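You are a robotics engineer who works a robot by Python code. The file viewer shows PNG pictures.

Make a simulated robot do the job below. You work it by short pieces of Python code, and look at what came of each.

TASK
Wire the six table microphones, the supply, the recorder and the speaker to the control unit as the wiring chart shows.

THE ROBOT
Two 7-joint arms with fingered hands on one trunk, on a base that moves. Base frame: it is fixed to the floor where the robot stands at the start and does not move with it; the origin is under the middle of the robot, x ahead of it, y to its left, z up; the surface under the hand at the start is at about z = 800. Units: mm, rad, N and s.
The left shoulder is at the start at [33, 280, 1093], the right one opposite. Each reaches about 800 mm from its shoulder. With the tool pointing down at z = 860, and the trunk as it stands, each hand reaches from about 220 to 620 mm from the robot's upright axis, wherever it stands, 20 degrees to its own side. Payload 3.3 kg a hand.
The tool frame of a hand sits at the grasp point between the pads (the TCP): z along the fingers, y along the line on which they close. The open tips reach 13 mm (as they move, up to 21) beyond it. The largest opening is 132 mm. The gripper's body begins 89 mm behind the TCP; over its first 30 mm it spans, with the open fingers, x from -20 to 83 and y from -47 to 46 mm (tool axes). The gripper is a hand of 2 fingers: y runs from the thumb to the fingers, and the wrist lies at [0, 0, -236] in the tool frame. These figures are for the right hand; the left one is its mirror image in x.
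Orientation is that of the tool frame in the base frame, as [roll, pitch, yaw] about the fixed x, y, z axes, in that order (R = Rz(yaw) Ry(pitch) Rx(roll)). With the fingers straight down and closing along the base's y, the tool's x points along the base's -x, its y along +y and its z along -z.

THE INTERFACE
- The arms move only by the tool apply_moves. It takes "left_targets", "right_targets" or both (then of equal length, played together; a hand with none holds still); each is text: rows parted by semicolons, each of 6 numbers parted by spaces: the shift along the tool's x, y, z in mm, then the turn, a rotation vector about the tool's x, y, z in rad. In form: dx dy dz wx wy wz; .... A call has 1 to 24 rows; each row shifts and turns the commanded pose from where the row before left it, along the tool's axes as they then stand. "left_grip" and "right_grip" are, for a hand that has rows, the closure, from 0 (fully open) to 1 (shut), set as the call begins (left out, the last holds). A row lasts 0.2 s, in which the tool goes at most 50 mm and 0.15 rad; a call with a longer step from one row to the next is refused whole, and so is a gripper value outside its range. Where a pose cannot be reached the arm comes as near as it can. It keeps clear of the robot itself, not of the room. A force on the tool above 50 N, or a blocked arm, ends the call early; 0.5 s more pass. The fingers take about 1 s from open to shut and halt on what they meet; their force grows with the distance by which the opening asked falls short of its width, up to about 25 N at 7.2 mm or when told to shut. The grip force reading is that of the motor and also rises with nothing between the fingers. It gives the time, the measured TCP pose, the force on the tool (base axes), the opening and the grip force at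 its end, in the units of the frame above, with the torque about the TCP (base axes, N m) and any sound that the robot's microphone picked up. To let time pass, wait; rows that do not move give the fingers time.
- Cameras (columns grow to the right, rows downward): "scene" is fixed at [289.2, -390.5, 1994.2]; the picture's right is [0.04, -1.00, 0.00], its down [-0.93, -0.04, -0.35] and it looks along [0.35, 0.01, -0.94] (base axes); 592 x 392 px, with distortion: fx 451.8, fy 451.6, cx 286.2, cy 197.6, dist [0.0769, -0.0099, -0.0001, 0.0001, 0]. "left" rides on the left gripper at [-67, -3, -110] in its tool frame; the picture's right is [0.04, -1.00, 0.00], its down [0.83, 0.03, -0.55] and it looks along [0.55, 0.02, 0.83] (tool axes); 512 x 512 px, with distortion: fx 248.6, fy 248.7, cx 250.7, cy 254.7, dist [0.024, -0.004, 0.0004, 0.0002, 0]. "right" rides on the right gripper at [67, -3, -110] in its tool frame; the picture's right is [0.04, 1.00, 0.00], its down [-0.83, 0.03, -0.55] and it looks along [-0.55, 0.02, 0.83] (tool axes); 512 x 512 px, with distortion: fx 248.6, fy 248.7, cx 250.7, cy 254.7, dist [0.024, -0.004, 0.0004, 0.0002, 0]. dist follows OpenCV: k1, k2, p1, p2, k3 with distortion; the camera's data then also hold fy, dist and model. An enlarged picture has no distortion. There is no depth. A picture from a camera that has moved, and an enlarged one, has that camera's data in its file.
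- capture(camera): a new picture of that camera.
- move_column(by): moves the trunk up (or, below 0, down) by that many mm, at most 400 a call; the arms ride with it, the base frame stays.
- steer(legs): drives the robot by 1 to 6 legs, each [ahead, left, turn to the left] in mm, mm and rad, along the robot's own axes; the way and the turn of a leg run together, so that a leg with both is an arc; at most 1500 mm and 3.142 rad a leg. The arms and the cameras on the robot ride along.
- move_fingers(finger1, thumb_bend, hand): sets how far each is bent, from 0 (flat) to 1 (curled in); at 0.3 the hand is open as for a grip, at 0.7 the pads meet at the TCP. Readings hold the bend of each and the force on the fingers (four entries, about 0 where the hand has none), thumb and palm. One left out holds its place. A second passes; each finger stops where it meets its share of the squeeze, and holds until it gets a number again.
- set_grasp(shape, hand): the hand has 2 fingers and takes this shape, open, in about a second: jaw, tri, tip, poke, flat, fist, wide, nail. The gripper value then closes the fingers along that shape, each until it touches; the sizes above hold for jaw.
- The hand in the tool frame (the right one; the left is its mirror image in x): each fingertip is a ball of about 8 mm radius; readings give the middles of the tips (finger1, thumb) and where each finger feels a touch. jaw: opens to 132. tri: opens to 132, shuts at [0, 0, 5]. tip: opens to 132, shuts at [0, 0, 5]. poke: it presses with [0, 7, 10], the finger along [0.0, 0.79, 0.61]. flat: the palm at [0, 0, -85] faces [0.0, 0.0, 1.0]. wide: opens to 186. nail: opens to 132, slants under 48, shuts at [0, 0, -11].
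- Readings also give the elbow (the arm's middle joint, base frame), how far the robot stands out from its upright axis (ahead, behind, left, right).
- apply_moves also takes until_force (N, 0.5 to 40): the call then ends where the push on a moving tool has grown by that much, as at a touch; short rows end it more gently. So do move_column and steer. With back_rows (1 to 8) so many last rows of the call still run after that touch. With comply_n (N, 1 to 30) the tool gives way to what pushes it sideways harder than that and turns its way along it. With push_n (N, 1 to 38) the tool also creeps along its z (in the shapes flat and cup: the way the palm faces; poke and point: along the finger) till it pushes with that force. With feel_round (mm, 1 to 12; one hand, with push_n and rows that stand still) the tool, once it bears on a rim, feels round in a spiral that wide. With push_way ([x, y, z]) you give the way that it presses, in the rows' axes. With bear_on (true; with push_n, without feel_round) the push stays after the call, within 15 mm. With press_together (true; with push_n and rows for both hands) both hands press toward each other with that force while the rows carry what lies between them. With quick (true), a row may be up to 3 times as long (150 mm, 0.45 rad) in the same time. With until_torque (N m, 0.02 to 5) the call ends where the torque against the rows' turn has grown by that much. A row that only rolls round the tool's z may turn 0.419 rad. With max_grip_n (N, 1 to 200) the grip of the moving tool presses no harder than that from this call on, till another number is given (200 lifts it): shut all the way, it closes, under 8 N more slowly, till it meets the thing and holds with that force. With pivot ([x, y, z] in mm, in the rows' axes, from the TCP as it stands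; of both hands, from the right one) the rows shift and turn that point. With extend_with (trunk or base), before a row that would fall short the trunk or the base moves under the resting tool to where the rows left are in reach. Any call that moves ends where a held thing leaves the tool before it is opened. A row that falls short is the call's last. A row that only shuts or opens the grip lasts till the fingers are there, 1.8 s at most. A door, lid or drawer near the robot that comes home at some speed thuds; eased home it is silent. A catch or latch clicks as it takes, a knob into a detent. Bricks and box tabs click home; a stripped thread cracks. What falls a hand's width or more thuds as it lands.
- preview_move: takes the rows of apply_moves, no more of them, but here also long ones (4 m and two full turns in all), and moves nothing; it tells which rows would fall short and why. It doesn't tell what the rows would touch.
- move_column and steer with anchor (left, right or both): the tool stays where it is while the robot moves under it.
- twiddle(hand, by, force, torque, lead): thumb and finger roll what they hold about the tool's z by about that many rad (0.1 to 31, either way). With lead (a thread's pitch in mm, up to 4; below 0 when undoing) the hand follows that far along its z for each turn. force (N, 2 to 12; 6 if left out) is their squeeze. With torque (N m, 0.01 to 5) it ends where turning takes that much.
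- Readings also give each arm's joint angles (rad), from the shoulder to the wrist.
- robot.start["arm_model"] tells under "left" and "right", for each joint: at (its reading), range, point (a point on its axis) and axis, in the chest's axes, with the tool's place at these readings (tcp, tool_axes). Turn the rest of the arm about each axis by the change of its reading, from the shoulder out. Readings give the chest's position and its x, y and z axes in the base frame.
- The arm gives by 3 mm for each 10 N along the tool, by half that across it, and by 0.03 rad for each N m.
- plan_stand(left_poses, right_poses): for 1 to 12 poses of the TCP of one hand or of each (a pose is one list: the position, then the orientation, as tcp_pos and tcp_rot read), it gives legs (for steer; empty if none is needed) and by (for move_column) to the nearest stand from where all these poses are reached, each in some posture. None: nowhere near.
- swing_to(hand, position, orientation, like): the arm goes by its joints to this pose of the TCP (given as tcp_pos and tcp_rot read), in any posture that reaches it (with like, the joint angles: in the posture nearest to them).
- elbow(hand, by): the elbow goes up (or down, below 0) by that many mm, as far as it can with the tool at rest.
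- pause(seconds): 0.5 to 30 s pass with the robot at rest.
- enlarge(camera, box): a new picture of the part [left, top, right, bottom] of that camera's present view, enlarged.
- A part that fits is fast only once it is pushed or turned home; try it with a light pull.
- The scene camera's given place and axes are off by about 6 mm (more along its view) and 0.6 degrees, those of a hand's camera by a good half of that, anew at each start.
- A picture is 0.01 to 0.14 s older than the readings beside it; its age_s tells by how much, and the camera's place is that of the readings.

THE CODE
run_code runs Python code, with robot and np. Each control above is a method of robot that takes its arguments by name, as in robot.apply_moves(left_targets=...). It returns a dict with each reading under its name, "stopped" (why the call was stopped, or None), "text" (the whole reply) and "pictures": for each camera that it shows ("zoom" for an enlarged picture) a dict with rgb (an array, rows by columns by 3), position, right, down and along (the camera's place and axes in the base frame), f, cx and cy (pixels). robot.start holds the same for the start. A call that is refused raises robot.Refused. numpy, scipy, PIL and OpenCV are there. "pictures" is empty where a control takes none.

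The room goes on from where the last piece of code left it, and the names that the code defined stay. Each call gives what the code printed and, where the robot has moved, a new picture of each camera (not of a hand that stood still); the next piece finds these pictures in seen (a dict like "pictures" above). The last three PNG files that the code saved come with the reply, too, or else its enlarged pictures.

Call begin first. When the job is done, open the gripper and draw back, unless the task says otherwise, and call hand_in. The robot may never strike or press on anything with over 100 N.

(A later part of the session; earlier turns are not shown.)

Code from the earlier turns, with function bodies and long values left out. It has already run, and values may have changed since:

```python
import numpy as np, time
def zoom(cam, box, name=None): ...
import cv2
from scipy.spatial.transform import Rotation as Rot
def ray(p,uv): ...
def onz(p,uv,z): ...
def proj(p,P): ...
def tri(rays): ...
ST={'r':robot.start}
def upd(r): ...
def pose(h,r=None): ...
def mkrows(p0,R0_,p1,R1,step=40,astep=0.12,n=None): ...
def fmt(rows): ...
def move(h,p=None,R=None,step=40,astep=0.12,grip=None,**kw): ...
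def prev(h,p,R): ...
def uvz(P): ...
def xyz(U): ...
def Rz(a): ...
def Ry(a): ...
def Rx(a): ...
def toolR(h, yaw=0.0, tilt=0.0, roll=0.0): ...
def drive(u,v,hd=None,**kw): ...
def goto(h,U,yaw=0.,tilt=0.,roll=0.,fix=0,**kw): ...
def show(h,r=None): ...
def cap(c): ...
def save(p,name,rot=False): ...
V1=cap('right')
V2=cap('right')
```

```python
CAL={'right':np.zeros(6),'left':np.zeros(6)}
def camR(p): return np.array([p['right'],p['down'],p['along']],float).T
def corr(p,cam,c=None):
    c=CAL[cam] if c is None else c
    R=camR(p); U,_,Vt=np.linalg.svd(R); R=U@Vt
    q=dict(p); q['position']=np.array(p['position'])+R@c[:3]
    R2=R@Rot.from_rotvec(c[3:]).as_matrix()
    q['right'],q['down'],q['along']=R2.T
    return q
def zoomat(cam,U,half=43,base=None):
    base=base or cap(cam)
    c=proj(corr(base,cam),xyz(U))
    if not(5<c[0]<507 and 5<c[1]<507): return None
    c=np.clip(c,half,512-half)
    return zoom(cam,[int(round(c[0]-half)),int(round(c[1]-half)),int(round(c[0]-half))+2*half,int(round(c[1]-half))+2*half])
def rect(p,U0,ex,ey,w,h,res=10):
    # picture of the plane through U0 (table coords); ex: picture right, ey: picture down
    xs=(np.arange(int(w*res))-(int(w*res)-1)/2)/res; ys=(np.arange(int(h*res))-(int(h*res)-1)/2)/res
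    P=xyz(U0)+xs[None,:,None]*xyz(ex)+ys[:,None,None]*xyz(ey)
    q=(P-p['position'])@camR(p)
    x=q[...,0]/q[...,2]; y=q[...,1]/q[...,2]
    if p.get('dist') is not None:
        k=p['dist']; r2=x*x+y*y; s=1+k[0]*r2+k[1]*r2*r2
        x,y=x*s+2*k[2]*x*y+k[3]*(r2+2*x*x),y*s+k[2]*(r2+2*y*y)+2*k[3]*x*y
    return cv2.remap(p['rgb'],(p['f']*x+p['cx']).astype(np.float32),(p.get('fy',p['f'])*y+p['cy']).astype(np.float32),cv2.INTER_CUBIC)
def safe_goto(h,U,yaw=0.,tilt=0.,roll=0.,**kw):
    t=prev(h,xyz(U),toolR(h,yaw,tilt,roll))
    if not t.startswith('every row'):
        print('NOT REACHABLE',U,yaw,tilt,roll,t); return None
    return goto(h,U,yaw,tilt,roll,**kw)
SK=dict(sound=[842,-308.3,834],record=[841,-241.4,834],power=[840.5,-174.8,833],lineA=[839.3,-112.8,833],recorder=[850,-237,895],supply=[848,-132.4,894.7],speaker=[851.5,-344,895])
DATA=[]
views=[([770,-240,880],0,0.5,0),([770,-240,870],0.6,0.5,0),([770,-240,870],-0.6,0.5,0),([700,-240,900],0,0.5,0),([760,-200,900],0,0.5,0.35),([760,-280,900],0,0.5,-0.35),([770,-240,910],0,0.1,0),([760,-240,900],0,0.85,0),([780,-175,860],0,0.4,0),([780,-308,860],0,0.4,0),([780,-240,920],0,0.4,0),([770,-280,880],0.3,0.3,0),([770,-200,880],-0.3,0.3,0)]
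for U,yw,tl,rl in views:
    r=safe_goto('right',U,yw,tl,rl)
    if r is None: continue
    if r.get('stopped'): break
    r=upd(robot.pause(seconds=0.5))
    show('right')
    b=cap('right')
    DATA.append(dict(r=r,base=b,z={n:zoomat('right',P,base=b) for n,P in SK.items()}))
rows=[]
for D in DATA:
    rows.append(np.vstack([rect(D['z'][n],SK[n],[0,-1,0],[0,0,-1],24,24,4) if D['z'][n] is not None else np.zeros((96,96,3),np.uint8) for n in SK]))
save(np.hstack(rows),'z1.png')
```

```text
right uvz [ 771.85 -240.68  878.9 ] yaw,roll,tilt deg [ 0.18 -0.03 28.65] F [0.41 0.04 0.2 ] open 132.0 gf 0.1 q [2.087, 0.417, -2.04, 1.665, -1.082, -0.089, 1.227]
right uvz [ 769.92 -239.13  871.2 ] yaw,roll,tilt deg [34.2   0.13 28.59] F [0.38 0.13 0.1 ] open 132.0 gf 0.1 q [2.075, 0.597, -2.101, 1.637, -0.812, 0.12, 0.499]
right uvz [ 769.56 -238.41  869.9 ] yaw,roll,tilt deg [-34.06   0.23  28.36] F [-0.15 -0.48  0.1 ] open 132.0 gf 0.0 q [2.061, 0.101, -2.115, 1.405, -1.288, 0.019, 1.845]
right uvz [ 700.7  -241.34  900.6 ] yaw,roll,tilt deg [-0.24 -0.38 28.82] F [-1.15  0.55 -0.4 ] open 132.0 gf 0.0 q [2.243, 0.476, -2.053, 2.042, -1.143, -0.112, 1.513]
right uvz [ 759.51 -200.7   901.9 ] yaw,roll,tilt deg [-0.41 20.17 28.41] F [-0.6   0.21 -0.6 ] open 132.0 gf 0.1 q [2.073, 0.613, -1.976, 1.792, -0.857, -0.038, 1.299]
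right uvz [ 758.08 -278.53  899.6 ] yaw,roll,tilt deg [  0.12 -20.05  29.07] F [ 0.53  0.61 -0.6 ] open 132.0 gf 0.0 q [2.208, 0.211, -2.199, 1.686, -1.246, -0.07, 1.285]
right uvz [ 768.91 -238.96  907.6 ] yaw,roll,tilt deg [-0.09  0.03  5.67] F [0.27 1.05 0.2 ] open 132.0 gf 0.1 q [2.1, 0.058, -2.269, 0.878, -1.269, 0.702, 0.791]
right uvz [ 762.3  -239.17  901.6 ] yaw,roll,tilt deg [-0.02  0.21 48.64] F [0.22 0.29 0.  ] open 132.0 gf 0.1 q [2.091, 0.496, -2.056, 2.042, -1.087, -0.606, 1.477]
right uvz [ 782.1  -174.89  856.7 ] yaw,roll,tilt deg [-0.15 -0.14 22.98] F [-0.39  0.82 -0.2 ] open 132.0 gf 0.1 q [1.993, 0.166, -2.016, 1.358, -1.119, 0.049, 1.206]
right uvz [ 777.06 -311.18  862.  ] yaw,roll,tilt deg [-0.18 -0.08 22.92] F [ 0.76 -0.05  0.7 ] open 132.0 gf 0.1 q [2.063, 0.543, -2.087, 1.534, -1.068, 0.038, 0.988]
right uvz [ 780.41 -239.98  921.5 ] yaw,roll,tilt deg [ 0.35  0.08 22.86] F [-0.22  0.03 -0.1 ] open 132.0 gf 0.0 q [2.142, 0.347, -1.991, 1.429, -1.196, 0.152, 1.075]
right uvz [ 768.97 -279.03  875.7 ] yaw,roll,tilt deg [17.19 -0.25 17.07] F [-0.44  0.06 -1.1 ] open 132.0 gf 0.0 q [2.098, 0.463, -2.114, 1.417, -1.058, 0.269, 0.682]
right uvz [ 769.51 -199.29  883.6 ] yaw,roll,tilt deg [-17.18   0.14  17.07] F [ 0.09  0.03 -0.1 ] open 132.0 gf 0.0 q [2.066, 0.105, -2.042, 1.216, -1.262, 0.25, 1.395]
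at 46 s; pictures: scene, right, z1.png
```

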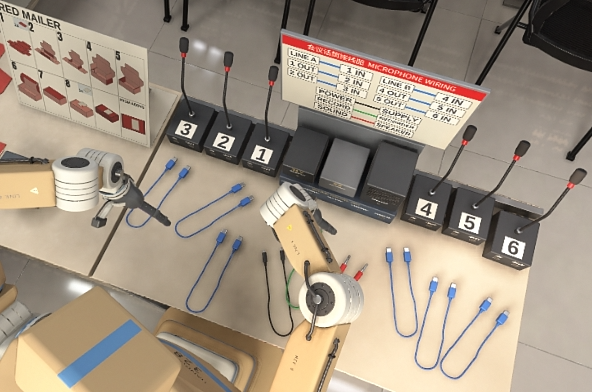

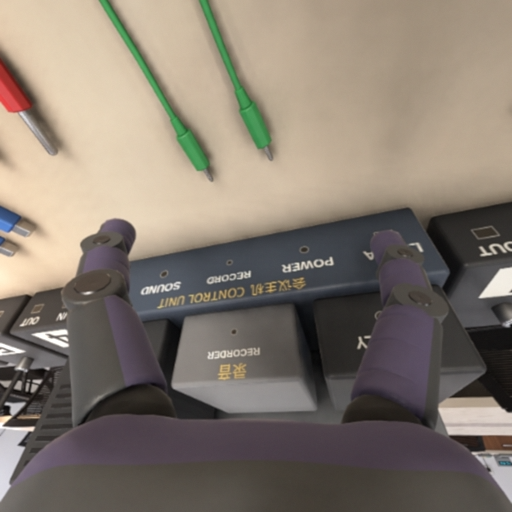

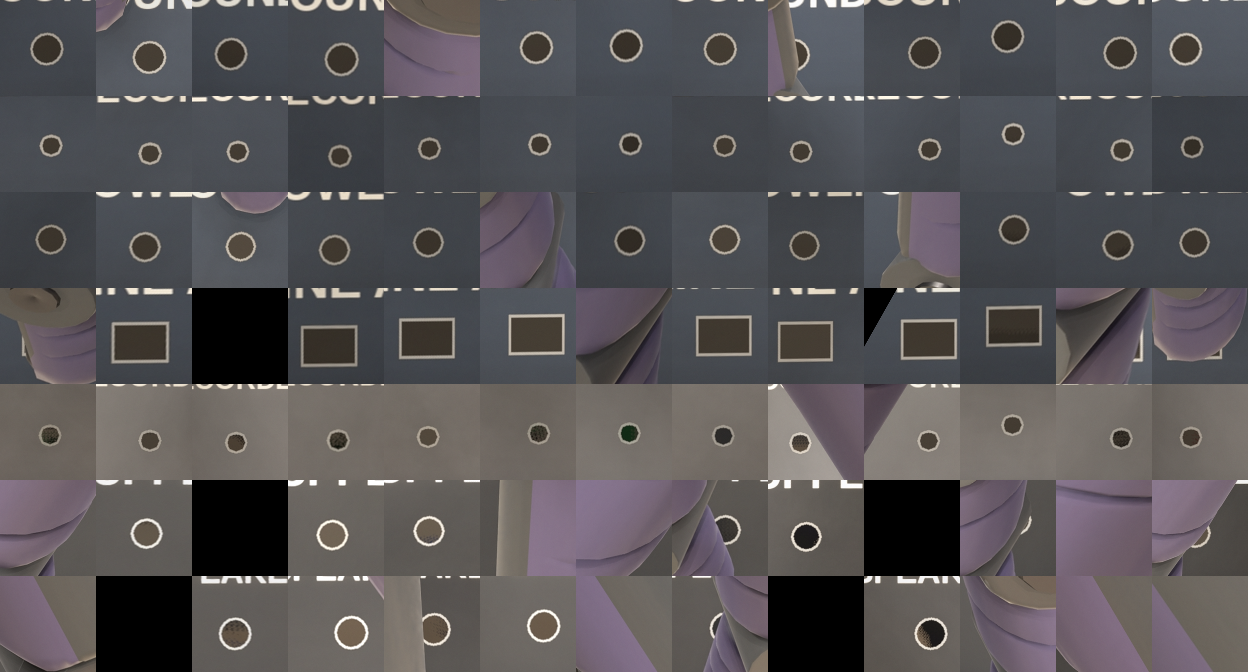

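```python
from scipy.optimize import least_squares
from scipy import ndimage as ndi
RAD=dict(sound=3.85,record=2.5,power=3.45,recorder=2.5,supply=3.45,speaker=3.85)
def templ(n,res=10):
    ss=4
    if n in RAD:
        r=RAD[n]; m=int((r+1.5)*res); g=(np.arange((2*m+1)*ss)-((2*m+1)*ss-1)/2)/res/ss
        d=np.hypot(g[None],g[:,None]); T=(np.abs(d-r)<0.3).astype(np.float32)
    else:
        a,b=6.7,4.75; mx=int((a+1.5)*res); my=int((b+1.5)*res)
        gx=(np.arange((2*mx+1)*ss)-((2*mx+1)*ss-1)/2)/res/ss; gy=(np.arange((2*my+1)*ss)-((2*my+1)*ss-1)/2)/res/ss
        d=np.maximum(np.abs(gx)[None]-a,np.abs(gy)[:,None]-b); T=(np.abs(d)<0.3).astype(np.float32)
    T=cv2.resize(T,(T.shape[1]//ss,T.shape[0]//ss),interpolation=cv2.INTER_AREA)
    return cv2.GaussianBlur(T,(0,0),1.0)
def findsock(p,n,U0,size=30,ang=0.):
    ex=np.array([np.sin(ang),-np.cos(ang),0]); ey=np.array([0,0,-1.])
    im=rect(p,U0,ex,ey,size,size,10); g=im.astype(np.float32).mean(2)
    T=templ(n); M=cv2.matchTemplate(g,T,cv2.TM_CCOEFF_NORMED)
    j,i=np.unravel_index(M.argmax(),M.shape); sc=M[j,i]
    di=dj=0
    if 0<i<M.shape[1]-1 and 0<j<M.shape[0]-1:
        di=0.5*(M[j,i-1]-M[j,i+1])/(M[j,i-1]-2*M[j,i]+M[j,i+1]); dj=0.5*(M[j-1,i]-M[j+1,i])/(M[j-1,i]-2*M[j,i]+M[j+1,i])
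    x=(i+di+(T.shape[1]-1)/2-(g.shape[1]-1)/2)/10; y=(j+dj+(T.shape[0]-1)/2-(g.shape[0]-1)/2)/10
    U=np.array(U0,float)+x*ex+y*ey
    return proj(p,xyz(U)),float(sc),U,im
OBS=[]
for k,D in enumerate(DATA):
    s=''
    for n in SK:
        if D['z'][n] is None: continue
        uv,sc,U,im=findsock(D['z'][n],n,SK[n]); s+=' %s %.2f'%(n,sc)
        if sc>0.6: OBS.append((k,n,uv))
    print(k,s)
names=list(SK)
def resid(x):
    c=x[:6]; P=x[6:].reshape(-1,3); out=[]
    for k,n,uv in OBS:
        p=corr(DATA[k]['z'][n],'right',c); X=xyz(P[names.index(n)])
        out.append((proj(p,X)-uv)/p['f']*np.linalg.norm(X-p['position']))
    return np.concatenate(out)
x0=np.r_[np.zeros(6),np.array([SK[n] for n in names]).ravel()]
s=least_squares(resid,x0,loss='soft_l1',f_scale=0.3,x_scale=np.r_[1,1,1,.005,.005,.005,np.ones(21)])
print(s.x[:3],np.degrees(s.x[3:6])); print(s.x[6:].reshape(-1,3)); rr=resid(s.x).reshape(-1,2); print('rms',rr.std(0))
for k in range(len(DATA)): print(k,np.array([rr[i] for i,o in enumerate(OBS) if o[0]==k]).T.round(2).tolist())
```

```text
0  sound 0.91 record 0.93 power 0.95 lineA 0.20 recorder 0.67 supply 0.24 speaker 0.21
1  sound 0.91 record 0.94 power 0.92 lineA 0.91 recorder 0.66 supply 0.95
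2  sound 0.86 record 0.92 power 0.94 recorder 0.68 speaker 0.89
3  sound 0.92 record 0.96 power 0.94 lineA 0.93 recorder 0.61 supply 0.96 speaker 0.97
4  sound 0.18 record 0.95 power 0.94 lineA 0.92 recorder 0.81 supply 0.97 speaker 0.81
5  sound 0.90 record 0.93 power 0.19 lineA 0.93 recorder 0.67 supply 0.18 speaker 0.95
6  sound 0.88 record 0.91 power 0.90 lineA 0.13 recorder 0.55 supply 0.17 speaker 0.17
7  sound 0.91 record 0.94 power 0.95 lineA 0.92 recorder 0.58 supply 0.72 speaker 0.48
8  sound 0.55 record 0.92 power 0.93 lineA 0.89 recorder 0.58 supply 0.84
9  sound 0.88 record 0.94 power 0.27 lineA 0.92 recorder 0.62 speaker 0.82
10  sound 0.87 record 0.91 power 0.92 lineA 0.89 recorder 0.67 supply 0.43 speaker 0.17
11  sound 0.91 record 0.94 power 0.91 lineA 0.30 recorder 0.60 supply 0.17 speaker 0.17
12  sound 0.86 record 0.93 power 0.93 lineA 0.39 recorder 0.68 supply 0.50 speaker 0.17
[-0.64 -0.23 -5.95] [-0.18  0.25 -0.05]
[[ 849.73 -312.32  828.54]
 [ 847.31 -242.01  828.93]
 [ 844.88 -171.9   829.32]
 [ 842.22 -106.86  830.46]
 [ 856.7  -236.97  893.34]
 [ 851.66 -127.58  894.19]
 [ 859.61 -352.07  892.83]]
rms [0.52 0.51]
0 [[-0.02, -0.1, -0.36, 0.03], [-0.62, -0.75, -0.96, -0.83]]
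1 [[-0.12, -0.52, -0.96, -0.96, 0.04, -0.17], [1.45, 0.71, 0.12, 0.22, 0.24, -0.44]]
2 [[-0.29, -0.15, 0.02, -0.27, -0.89], [-0.01, 0.16, 0.35, 0.52, -0.05]]
3 [[-0.11, -0.3, -0.66, -0.68, -0.25, -0.61, 0.18], [0.48, 0.41, 0.34, 0.85, 0.26, 0.23, 0.18]]
4 [[0.44, 0.26, 0.75, 0.58, 0.7, 0.89], [0.15, -0.09, 0.0, 0.18, -0.17, 0.27]]
5 [[0.03, 0.1, 0.07, 0.27, 0.17], [-0.23, -0.33, -0.19, -0.29, -0.33]]
6 [[0.45, 0.59, 0.56], [1.34, 0.96, 0.64]]
7 [[-0.06, 0.31, 0.48, 0.97, 0.82], [-0.77, -0.57, -0.42, 0.39, 0.18]]
8 [[-0.6, -0.52, -0.24, -0.2], [-0.09, -0.27, 0.03, -0.03]]
9 [[-1.16, -1.0, -0.27, -0.89, -0.92], [-0.23, -0.42, -0.42, -0.3, -0.16]]
10 [[0.28, 0.32, 0.21, 0.6, 0.55], [-0.18, -0.43, -0.74, -0.75, -0.35]]
11 [[0.87, 0.56, 0.11], [1.04, 0.68, 0.33]]
12 [[-0.14, -0.02, -0.03, 0.08], [0.1, 0.0, -0.08, 0.24]]
at 46 s; pictures: none, as the robot has not moved
```

```python
OBS=[o for o in OBS if not (o[0]==7 and o[1]=='supply')]
NV=len(DATA)
def pert(p,e,tcp):
    q=dict(p); R=Rot.from_rotvec(e[3:]).as_matrix()
    q['position']=tcp+R@(p['position']-tcp)+e[:3]
    for k in('right','down','along'): q[k]=R@p[k]
    return q
def resid2(x,sp=0.4,sr=0.002,so=0.06):
    c=x[:6]; P=x[6:27].reshape(-1,3); E=x[27:].reshape(-1,6); out=[]
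    for k,n,uv in OBS:
        p=pert(corr(DATA[k]['z'][n],'right',c),E[k],np.array(DATA[k]['r']['right_tcp_pos'])); X=xyz(P[names.index(n)])
        out.append((proj(p,X)-uv)/p['f']*np.linalg.norm(X-p['position'])/so)
    return np.r_[np.concatenate(out),(E/np.r_[[sp]*3,[sr]*3]).ravel(),c/np.r_[2.5,2.5,4,.005,.005,.005]]
x1=np.r_[s.x,np.zeros(6*NV)]
s2=least_squares(resid2,x1,x_scale=np.r_[1,1,1,.005,.005,.005,np.ones(21),np.tile([1,1,1,.005,.005,.005],NV)])
print(s2.x[:3],np.degrees(s2.x[3:6])); print(s2.x[6:27].reshape(-1,3))
E=s2.x[27:].reshape(-1,6); print(np.c_[E[:,:3],E[:,3:]*1000]); print('img rms mm',resid2(s2.x)[:2*len(OBS)].std()*0.06)
C=np.linalg.inv(s2.jac.T@s2.jac); print('sd',np.sqrt(np.diag(C))[:12]*np.r_[1,1,1,57,57,57,np.ones(6)])
save(zoom('right',[75,195,160,280]),'z1.png'); save(zoom('right',[345,205,430,290]),'z2.png')
```

```text
[-1.58  1.27 -6.21] [ 0.19  0.03 -0.13]
[[ 849.2  -314.22  828.84]
 [ 847.17 -243.92  829.04]
 [ 845.1  -173.57  829.28]
 [ 843.23 -108.25  829.47]
 [ 856.92 -238.82  893.41]
 [ 853.5  -128.81  893.71]
 [ 860.1  -354.24  893.09]]
[[-0.1  -0.15 -0.78  0.19  1.46  0.23]
 [ 0.75 -0.19 -0.56 -1.56 -0.17 -0.27]
 [-0.04 -0.28  0.49  0.48 -1.51 -0.74]
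 [ 0.84 -0.43  0.23  0.52 -1.27  0.16]
 [ 0.09  0.21  0.77  0.02 -0.9   1.35]
 [-0.26 -0.01 -0.66 -0.47  1.15  0.24]
 [ 0.36  0.38  0.78 -0.32 -1.96  1.14]
 [-0.46  0.41 -0.04  2.14  0.47 -0.83]
 [-0.7  -0.19 -0.12 -0.75  0.6  -0.87]
 [-1.2  -0.91  0.06 -0.33  0.5   0.05]
 [ 0.05  0.43 -0.33 -0.65  0.98  0.46]
 [ 0.66  0.65 -0.19  0.59 -0.32  0.13]
 [ 0.01  0.09  0.35 -0.25 -0.13 -0.59]]
img rms mm 0.011123811548421519
sd [0.52 0.57 0.56 0.1  0.11 0.12 0.48 0.47 0.66 0.43 0.44 0.64]
at 46 s; pictures: z1.png, z2.png
```

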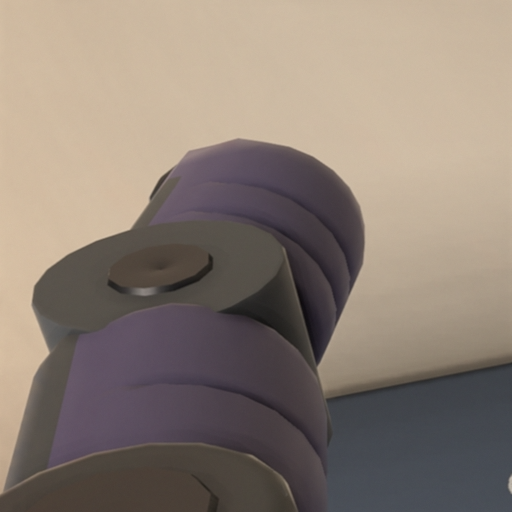

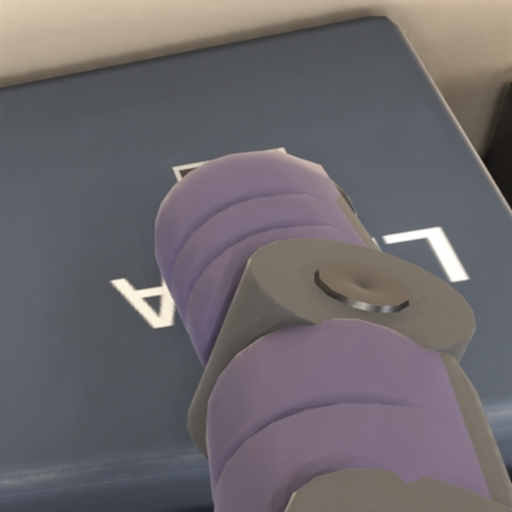

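```python
def resid3(x):
    P=x[6:27].reshape(-1,3)
    return np.r_[resid2(x,0.5,0.0012,0.02),(P[:4,2]-P[:4,2].mean())/0.03,(P[4:,2]-P[4:,2].mean())/0.03]
s3=least_squares(resid3,s2.x,x_scale=np.r_[1,1,1,.005,.005,.005,np.ones(21),np.tile([1,1,1,.005,.005,.005],NV)])
print(s3.x[:3],np.degrees(s3.x[3:6])); P=s3.x[6:27].reshape(-1,3); print(P, s3.cost)
CAL['right']=s3.x[:6].copy()
PW=[xyz(p) for p in P]
d=PW[3]-PW[0]; H=float(np.arctan2(d[1],d[0])-np.pi/2); print('H',H)
SK={n:uvz(p) for n,p in zip(names,PW)}; print(SK)
r=goto('right',[700,-200,900],0,0.3); show('right')
r=upd(robot.apply_moves(right_targets='0 0 0 0 0 0',right_grip=0.87)); print(r['right_opening'],r['right_fingertips'],r['right_bend'])
save(zoom('right',[130,150,380,400]),'z1.png',True)
r=upd(robot.set_grasp(shape='nail',hand='right')); print(r['right_opening'],r['right_fingertips'])
for g in (0.6,0.7,0.8,0.87,0.92):
    r=upd(robot.apply_moves(right_targets='0 0 0 0 0 0',right_grip=g)); print(g,r['right_opening'],r['right_fingertips'],r['right_bend'])
save(zoom('right',[130,150,380,400]),'z2.png',True)
```

```text
[-1.1   1.46 -6.22] [ 0.25 -0.13 -0.24]
[[ 849.02 -314.42  829.02]
 [ 847.09 -244.12  829.  ]
 [ 845.13 -173.78  829.01]
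 [ 843.32 -108.47  829.02]
 [ 856.92 -238.83  893.34]
 [ 853.52 -128.9   893.34]
 [ 860.12 -354.31  893.33]] 33.9535801575024
H -0.3123045661479449
{'sound': array([ 839.99, -337.81,  829.02]), 'record': array([ 840.  , -267.48,  829.  ]), 'power': array([ 839.99, -197.12,  829.01]), 'lineA': array([ 839.99, -131.78,  829.02]), 'recorder': array([ 849.98, -262.47,  893.34]), 'supply': array([ 849.63, -152.48,  893.34]), 'speaker': array([ 849.98, -378.  ,  893.33])}
right uvz [ 699.69 -199.99  898.4 ] yaw,roll,tilt deg [-0.2  -0.03 17.65] F [ 0.   0.  -0.7] open 132.0 gf 0.2 q [2.145, 0.278, -1.916, 1.688, -1.25, 0.155, 1.372]
16.4 [[-0.1, 13.9, 4.9], [-0.9, -15.9, 4.4]] [0.67, 0.65]
131.6 [[0.5, 73.1, 5.0], [-0.5, -73.8, 5.1]]
0.6 52.6 [[-0.1, 33.9, -7.1], [-0.8, -35.1, -6.5]] [0.58, 0.4]
0.7 40.2 [[-1.1, 27.5, -10.1], [-0.1, -28.3, -12.2]] [0.62, 0.46]
0.8 24.5 [[-0.1, 18.3, -12.1], [-0.6, -21.1, -12.1]] [0.7, 0.52]
0.87 16.4 [[-0.4, 15.8, -11.3], [-0.3, -16.4, -11.7]] [0.71, 0.55]
0.92 9.2 [[0.4, 10.8, -12.6], [0.0, -12.8, -12.2]] [0.73, 0.57]
at 56 s; pictures: scene, right, z1.png, z2.png
```

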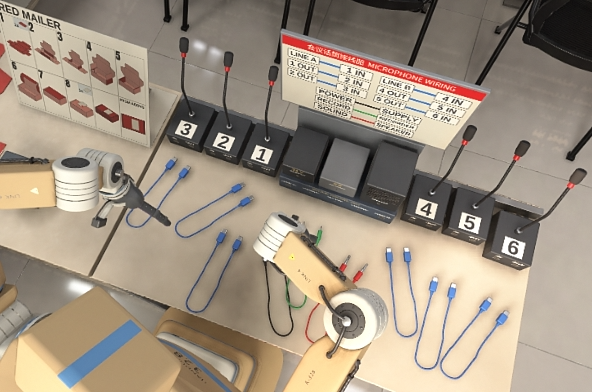

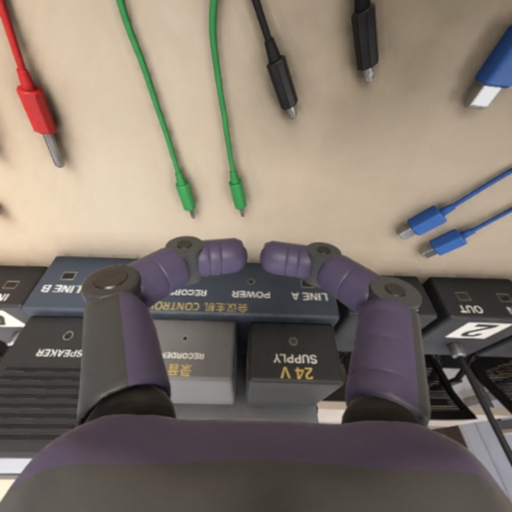

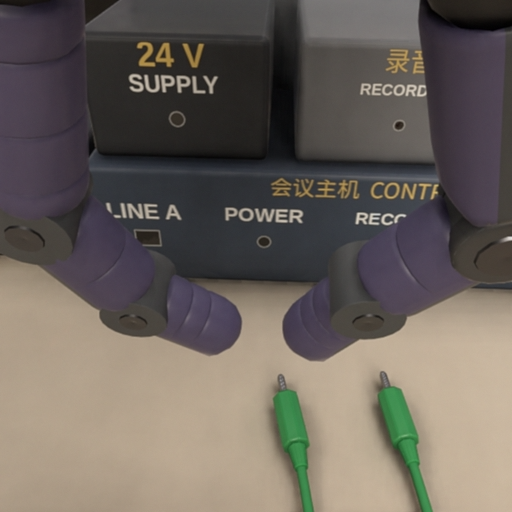

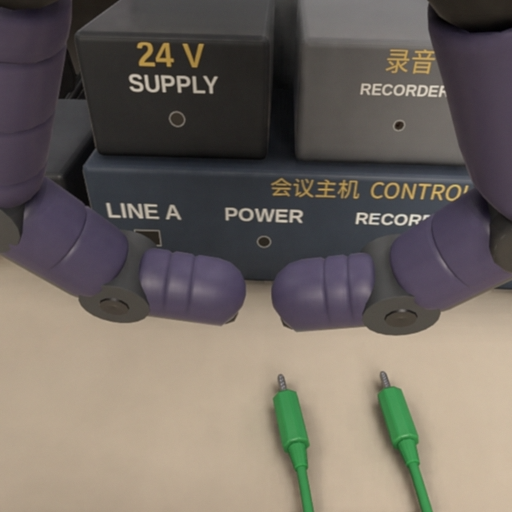

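```python
def toolplane(h,p,w=160,hh=100,res=4,zc=-25):
    P,R=pose(h); pc=corr(p,h)
    im=rect(pc,uvz(P+R@[0,0,zc]),uvz(R@[0,-1 if h=='right' else 1,0]),uvz(R@[0,0,1]),w,hh,res).copy()
    for y in range(-80,81,10): cv2.line(im,(int(w*res/2+y*res),0),(int(w*res/2+y*res),im.shape[0]),(255,255,0) if y==0 else (90,200,200),1)
    for z in range(-70,30,10): cv2.line(im,(0,int(hh*res/2+(z-zc)*res)),(im.shape[1],int(hh*res/2+(z-zc)*res)),(255,255,0) if z==0 else (90,200,200),1)
    return im
ims=[]
for sh in ('jaw','tip','wide','tri'):
    r=upd(robot.set_grasp(shape=sh,hand='right'))
    r=upd(robot.apply_moves(right_targets='0 0 0 0 0 0',right_grip=0.87 if sh!='wide' else 0.91)); print(sh,r['right_opening'],r['right_fingertips'],r['right_bend'])
    ims.append(toolplane('right',zoom('right',[60,110,440,490])))
save(np.vstack([np.hstack(ims[:2]),np.hstack(ims[2:])]),'z1.png')
r=upd(robot.set_grasp(shape='jaw',hand='right'))
```

```text
jaw 13.6 [[-0.2, 4.1, 1.2], [0.1, -11.1, 1.6]] [0.73, 0.66]
tip 17.1 [[0.0, 13.2, 3.8], [0.3, -17.2, 4.0]] [0.67, 0.64]
wide 14.8 [[0.5, 16.3, 4.3], [0.0, -17.0, 4.3]] [0.65, 0.65]
tri 14.7 [[0.4, 6.7, 0.8], [-0.5, -12.4, 1.2]] [0.72, 0.65]
at 72 s; pictures: scene, right, z1.png
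```

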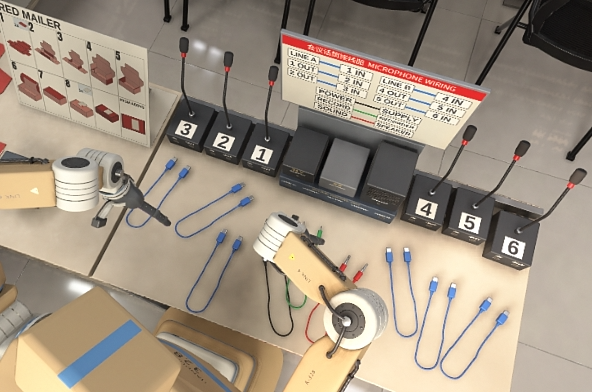

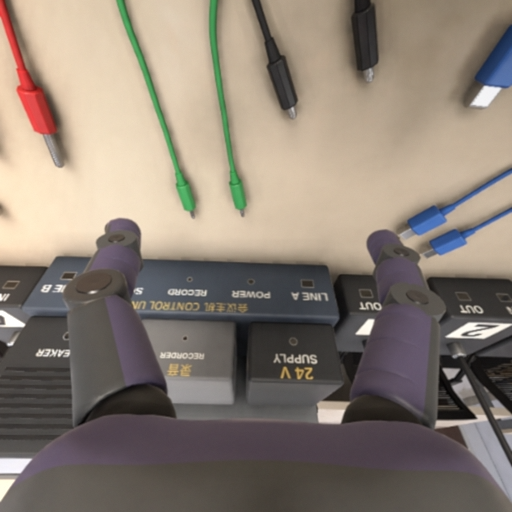

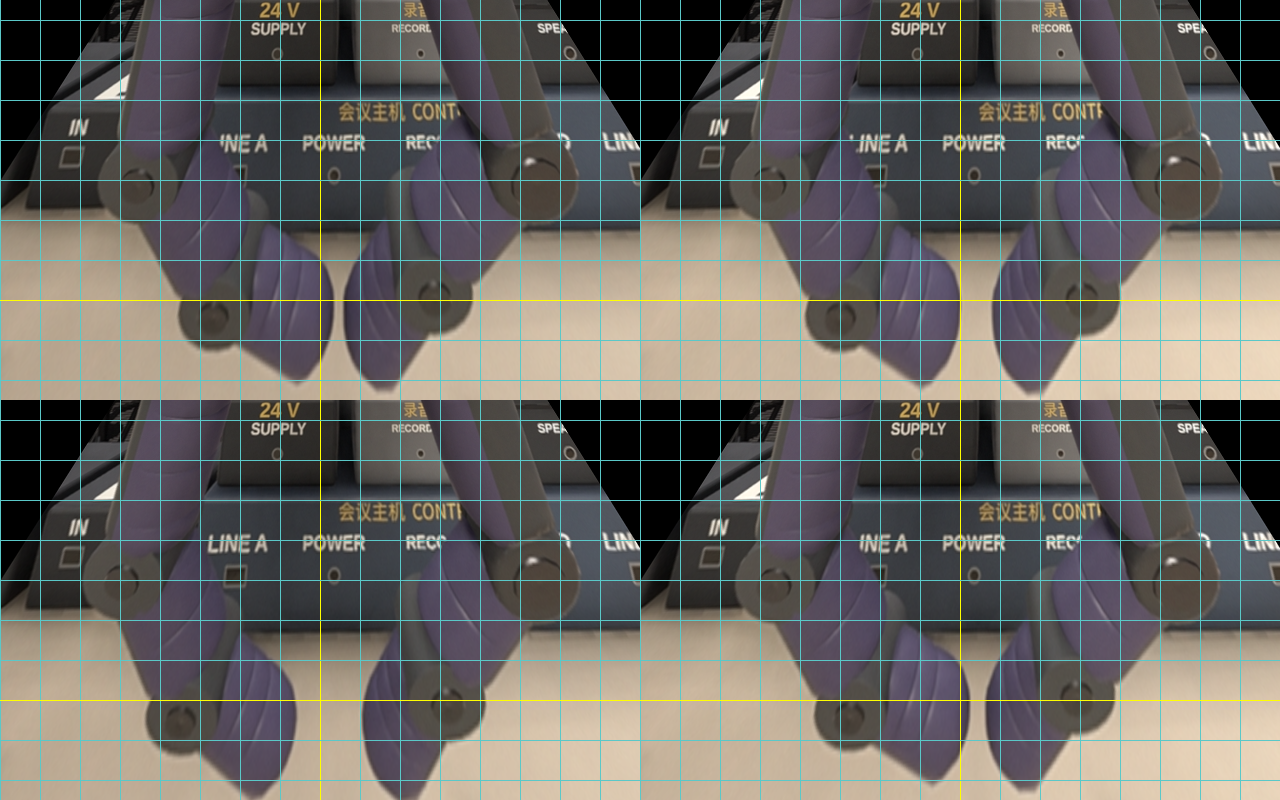

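```python
r=upd(robot.pause(seconds=1)); print(r['right_fingertips'])
a=toolplane('right',zoom('right',[60,110,440,490]),w=200)
save(a,'z3.png')
r=goto('right',[680,-250,930],0,0.3)
r=drive(225,-260)
r=safe_goto('right',[740,-540,880],0,0.35); show('right')
r=upd(robot.pause(seconds=0.5))
b=cap('right'); bc=corr(b,'right')
def topview(p,U0,w,h,res=4): return rect(p,U0,[0,-1,0],[-1,0,0],w,h,res)
save(topview(bc,[720,-540,806],360,280,3),'z1.png')
z=corr(zoomat('right',[765,-490,806],base=b),'right'); save(z,'z2.png',True)
```

```text
[[-0.6, 74.3, 5.4], [0.4, -75.9, 4.7]]
robot at [ 225.39 -260.34] -0.309
right uvz [ 740.09 -540.55  878.9 ] yaw,roll,tilt deg [ 0.26 -0.03 19.77] F [-0.1  -0.66  0.1 ] open 131.3 gf 0.1 q [2.154, 0.585, -2.103, 1.691, -1.121, 0.089, 1.089]
at 78 s; pictures: scene, right, left, z3.png, z1.png, z2.png
```

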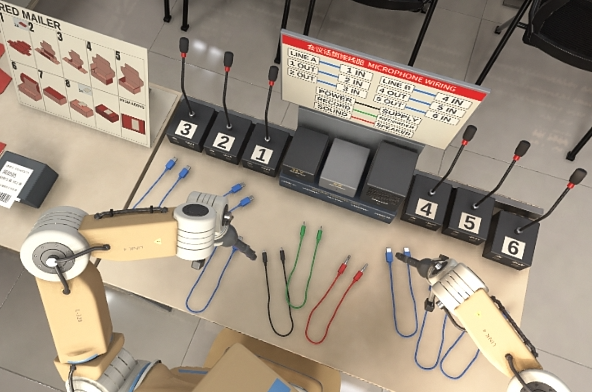

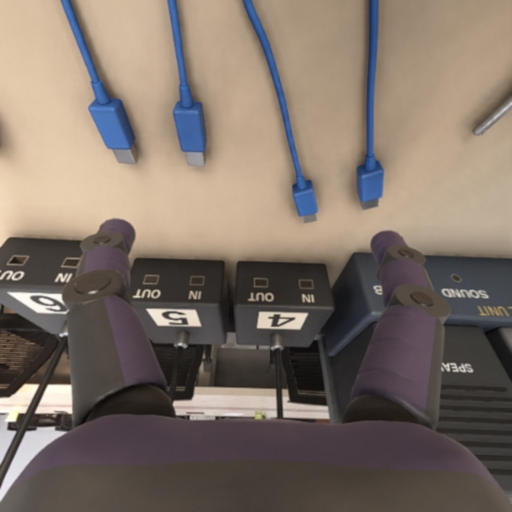

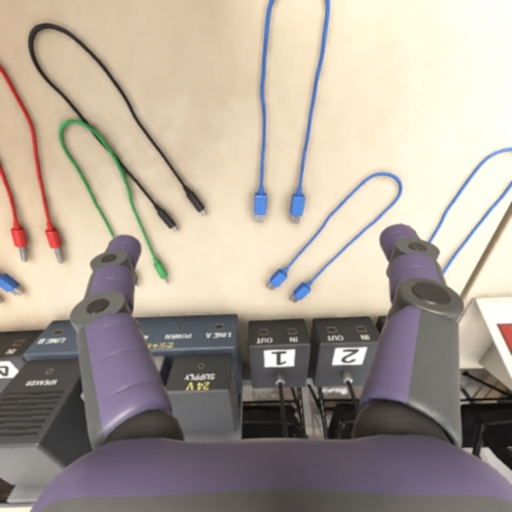

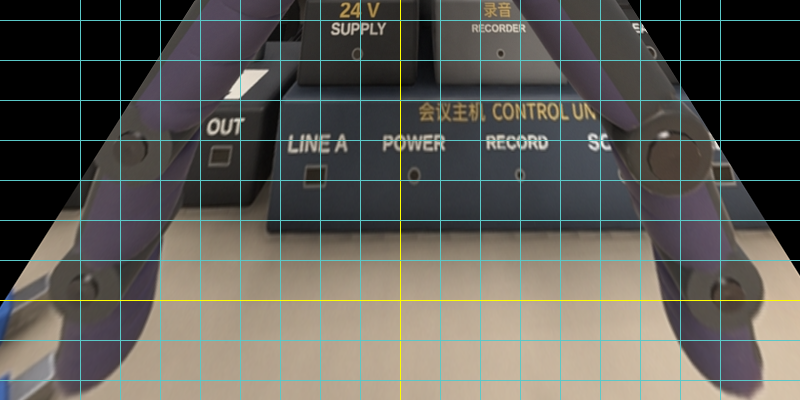

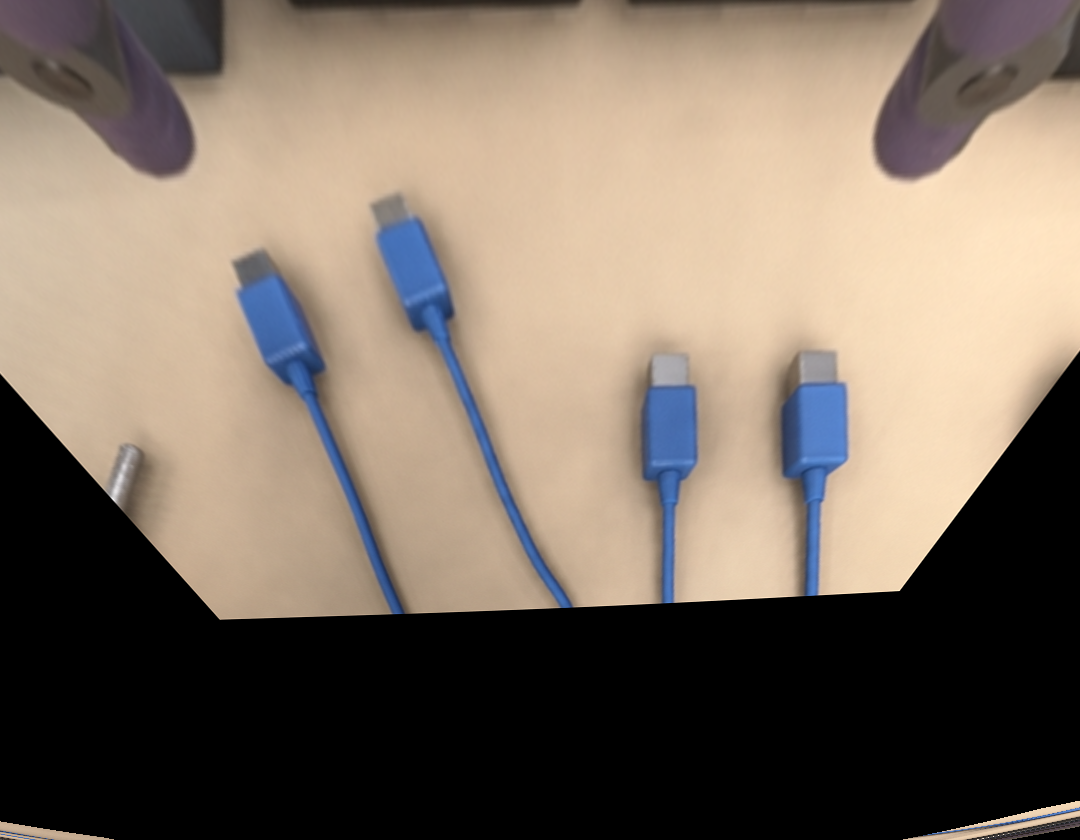

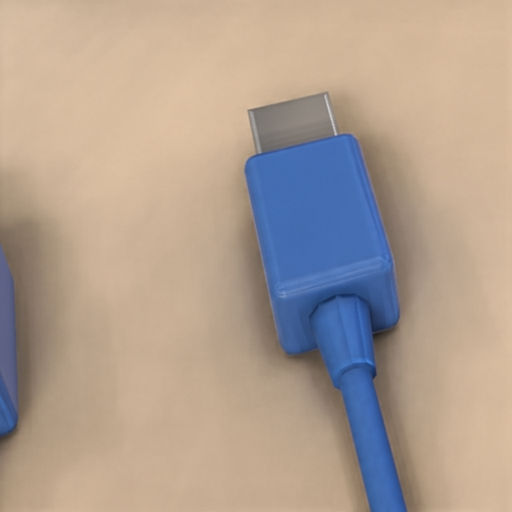

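```python
PL0=dict(b7=[752,-453,806],b8=[774,-497,806],b9=[717,-583,806],b10=[718,-632,806])
def shots(h,pts,half=43):
    b=cap(h); out={}
    for n,U in pts.items():
        z=zoomat(h,U,half,base=b); out[n]=None if z is None else corr(z,h)
    return out
def tile(ps,name,nc=4,rot=True):
    ims=[(np.ascontiguousarray(p['rgb'][::-1,::-1]) if rot else p['rgb']) if isinstance(p,dict) else p for p in ps if p is not None]
    while len(ims)%nc: ims.append(np.zeros_like(ims[0]))
    save(np.vstack([np.hstack(ims[i:i+nc]) for i in range(0,len(ims),nc)]),name)
A1=shots('right',PL0,55)
tile(list(A1.values()),'z1.png',2)
r=safe_goto('right',[770,-520,850],0.9,0.35); show('right')
r=upd(robot.pause(seconds=0.5))
A2=shots('right',PL0,55)
tile(list(A2.values()),'z2.png',2)
```

```text
right uvz [ 771.92 -518.72  851.5 ] yaw,roll,tilt deg [51.69  0.03 20.4 ] F [0.01 0.63 0.2 ] open 131.3 gf 0.1 q [2.049, 0.559, -2.203, 1.353, -0.855, 0.445, 0.023]
at 80 s; pictures: scene, right, z1.png, z2.png
```

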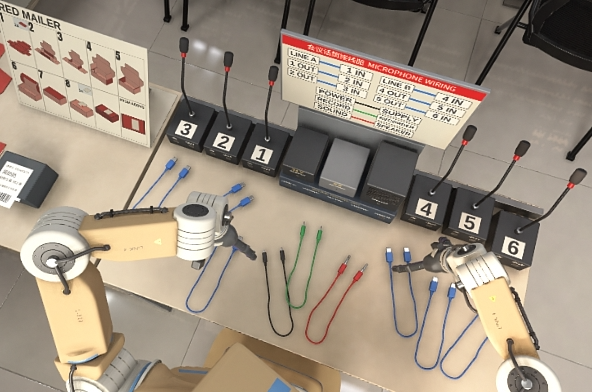

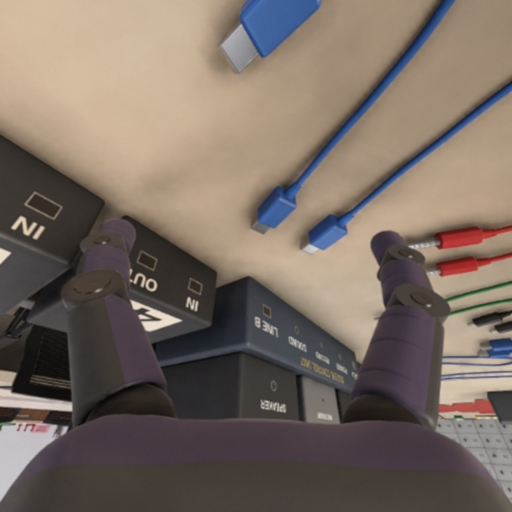

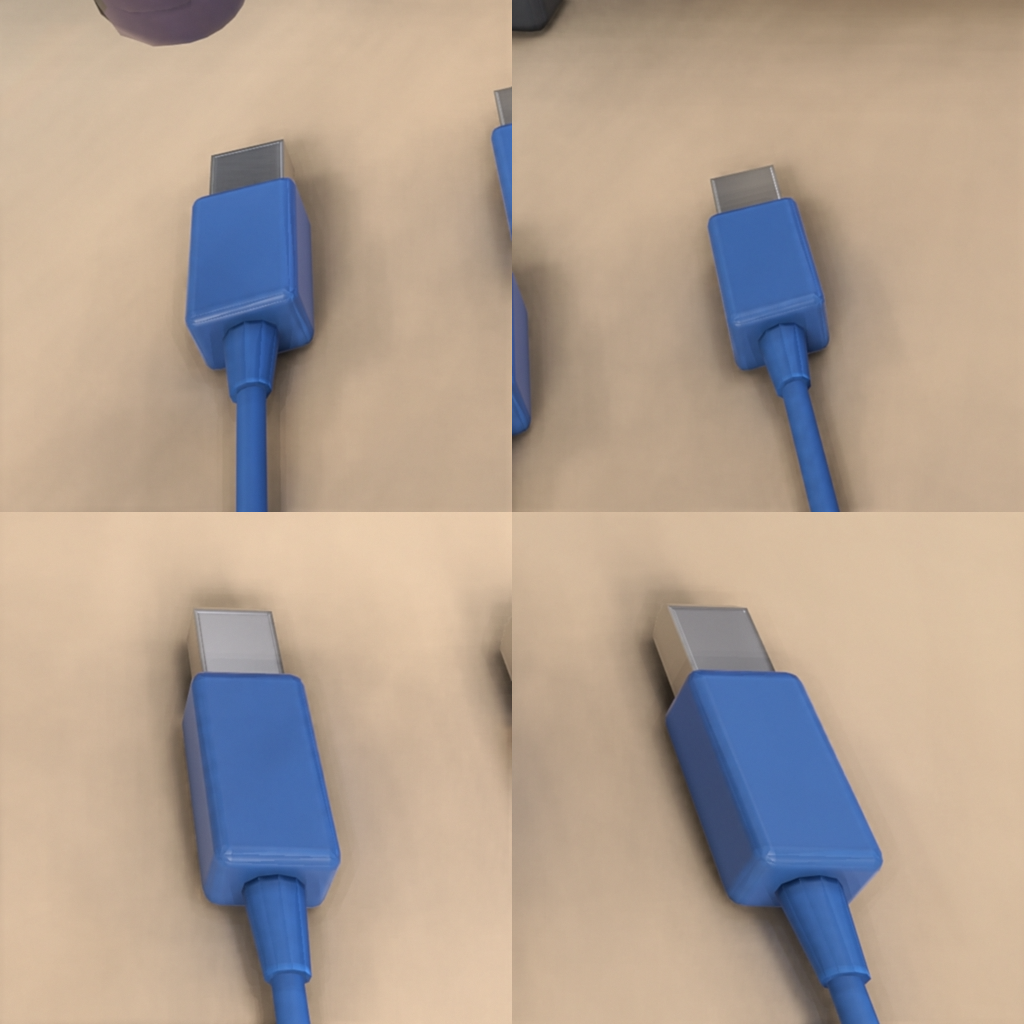

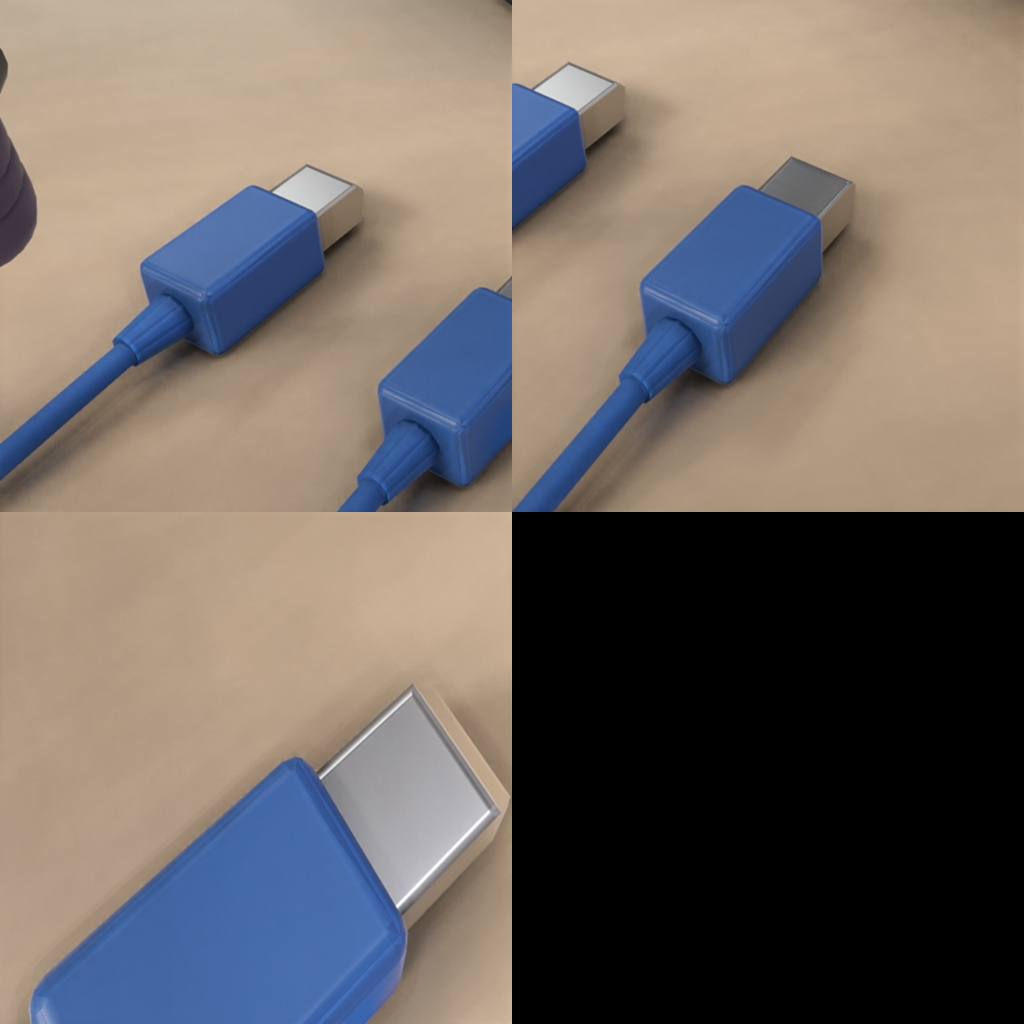

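```python
def ur(x,y): return (511-x,511-y)
for n,a,b in [('b7',(211,155),(307,165)),('b7',(283,140),(355,186)),('b8',(199,179),(280,156)),('b8',(261,165),(340,181)),('b9',(194,607-512),(412,685-512)),('b9',(272,611-512),(499,813-512))]:
    P,e=tri([ray(A1[n],ur(*a)),ray(A2[n],ur(*b))]); print(n,uvz(P),np.array(e))
from scipy.spatial import ConvexHull
def projN(p,Pw):
    q=(Pw-p['position'])@camR(p); return np.c_[p['f']*q[:,0]/q[:,2]+p['cx'],p['f']*q[:,1]/q[:,2]+p['cy']]
_sp=np.array([[np.cos(a)*np.cos(b),np.sin(a)*np.cos(b),np.sin(b)] for a in np.linspace(0,np.pi/2,5) for b in np.linspace(0,np.pi/2,5)])
def rbox(L,W,T,r):
    # plug frame: x toward the tip, origin at the middle of the body
    out=[]
    for sx in(-1,1):
        for sy in(-1,1):
            for sz in(-1,1):
                s=np.array([sx,sy,sz]); out.append(s*(np.array([L/2-r,W/2-r,T/2-r])+r*_sp))
    return np.vstack(out)
def plugT(x):
    # x: u,v,z,yaw,pitch(tip up +),roll in the table frame
    return xyz(x[:3]), Rz(H+x[3])@Ry(-x[4])@Rx(x[5])
def hull_sd(P2,pts):
    eq=ConvexHull(P2).equations; return (pts@eq[:,:2].T+eq[:,2]).max(1)
def blueness(im):
    f=cv2.GaussianBlur(im.astype(np.float32),(0,0),0.8); return (f[...,2]-f[...,0])/(f.sum(2)+30)
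def contour_pts(m,thr):
    from skimage import measure
    return np.vstack([c[:,::-1] for c in measure.find_contours(m,thr) if len(c)>100])
try:
    import skimage; print('skimage ok')
except Exception as e: print(e)
for A in (A1,A2):
    m=blueness(A['b8']['rgb']); print(np.percentile(m,[1,20,50,85,90,95,99]))
im=cap('right')['rgb']; print(im[240,117],im[350,130],im[470,250])
```

```text
b7 [ 768.57 -440.11  810.76] [0.37 0.37]
b7 [ 772.52 -451.14  811.1 ] [0.27 0.27]
b8 [ 786.94 -484.71  810.97] [0.13 0.13]
b8 [ 791.29 -495.32  811.04] [0.08 0.08]
b9 [ 738.38 -576.49  811.15] [0.41 0.41]
b9 [ 738.54 -588.1   810.97] [0.3 0.3]
No module named 'skimage'
[-0.11 -0.1  -0.09 -0.09 -0.04  0.28  0.3 ]
[-0.1  -0.1  -0.09  0.01  0.25  0.27  0.31]
[76 67 59] [73 59 69] [65 59 53]
at 80 s; pictures: none, as the robot has not moved
```

```python
def colmask(im,col):
    f=cv2.GaussianBlur(im.astype(np.float32),(0,0),0.7); s=f.sum(2)+30
    if col=='blue': return (f[...,2]-f[...,0])/s-0.12
    if col=='green': return (f[...,1]-0.5*(f[...,0]+f[...,2]))/s-0.08
    if col=='red': return (f[...,0]-f[...,1])/s-0.2
def cpts(m):
    # subpixel zero crossings
    a,b=m[:,:-1],m[:,1:]; j,i=np.nonzero(a*b<0); P1=np.c_[i+a[j,i]/(a[j,i]-b[j,i]),j]
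    a,b=m[:-1],m[1:]; j,i=np.nonzero(a*b<0); P2=np.c_[i,j+a[j,i]/(a[j,i]-b[j,i])]
    return np.vstack([P1,P2])
def ring(x,r,n=24): 
    a=np.arange(n)*2*np.pi/n; return np.c_[np.full(n,x),r*np.cos(a),r*np.sin(a)]
def blue_parts(d):
    L,W,T,r,r1,r2,Ls=d
    return [rbox(L,W,T,r),np.vstack([ring(-L/2,r1),ring(-L/2-Ls,r2)])]
def sil_sd(p,x,parts,pts):
    P,R=plugT(x)
    return np.min([hull_sd(projN(p,P+q@R.T),pts) for q in parts],0)
def sel_pts(p,x,parts,pts,tol_mm,Lend):
    P,R=plugT(x); sc=p['f']/((P-p['position'])@p['along'])
    sd=sil_sd(p,x,parts,pts)/sc
    cab=hull_sd(projN(p,P+np.vstack([ring(-Lend+1,3.5),ring(-Lend-10,3.5)])@R.T),pts)
    return pts[(np.abs(sd)<tol_mm)&(cab>0)],sc
def draw(p,x,parts,extra=()):
    im=p['rgb'].copy(); P,R=plugT(x)
    for q in list(parts)+list(extra):
        P2=projN(p,P+q@R.T); h=P2[ConvexHull(P2).vertices]
        cv2.polylines(im,[np.round(h*16).astype(np.int32)],True,(255,255,0),1,cv2.LINE_AA,4)
    return np.ascontiguousarray(im[::-1,::-1])
d=np.array([27,16,13,1.2,4,2.8,10.])
X=dict(b7=np.array([747,-454,807,0.34,0,0]),b8=np.array([766,-499,807,0.39,0,0]),b9=np.array([714,-583,807,0,0,0]))
ob=[(n,A[n]) for A in (A1,A2) for n in X]
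CP=[cpts(colmask(p['rgb'],'blue')) for n,p in ob]
ns=list(X)
for tol in (3,1.5,0.7,0.4):
    S=[sel_pts(p,X[n],blue_parts(d),c,tol,d[0]/2+d[6]) for (n,p),c in zip(ob,CP)]
    def f(y):
        parts=blue_parts(y[:7]); out=[]
        for i,((n,p),(pts,sc)) in enumerate(zip(ob,S)):
            k=ns.index(n); x=np.r_[y[8+3*k:10+3*k],y[7],y[10+3*k],0,0]
            if i>=3: x[:3]+=y[17:20]
            out.append(sil_sd(p,x,parts,pts[::3])/sc)
        return np.r_[np.concatenate(out),y[17:20]*0.5]
    y0=np.r_[d,X['b7'][2],np.concatenate([X[n][[0,1,3]] for n in ns]),0,0,0]
    s=least_squares(f,y0,loss='soft_l1',f_scale=0.15); y=s.x; d=y[:7]
    for k,n in enumerate(ns): X[n]=np.r_[y[8+3*k:10+3*k],y[7],y[10+3*k],0,0]
    print(tol,d,y[7],y[17:],f(y).std())
print(X)
tile([draw(p,X[n]+(np.r_[y[17:],0,0,0] if i>=3 else 0),blue_parts(d)) for i,(n,p) in enumerate(ob)],'z1.png',3)
```

```text
3 [25.67 15.41 13.83  1.71  4.02  1.83 15.99] 806.8956455510668 [-0.36 -0.25 -0.23] 0.3634050799054952
1.5 [25.72 15.48 13.88  1.8   4.24  1.72 14.36] 806.9226252955472 [-0.39 -0.35 -0.15] 0.2868851086466025
0.7 [25.74 15.54 13.89  1.9   4.09  2.39 11.28] 807.1702548910613 [-0.33 -0.54 -0.03] 0.15856080792408342
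0.4 [25.8  15.57 13.88  1.91  3.97  2.6  10.69] 807.0514670348065 [-0.34 -0.39 -0.09] 0.08601150487649242
{'b7': array([ 748.74, -454.47,  807.05,    0.4 ,    0.  ,    0.  ]), 'b8': array([ 767.15, -498.89,  807.05,    0.39,    0.  ,    0.  ]), 'b9': array([ 714.69, -582.43,  807.05,    0.02,    0.  ,    0.  ])}
at 80 s; pictures: z1.png
```

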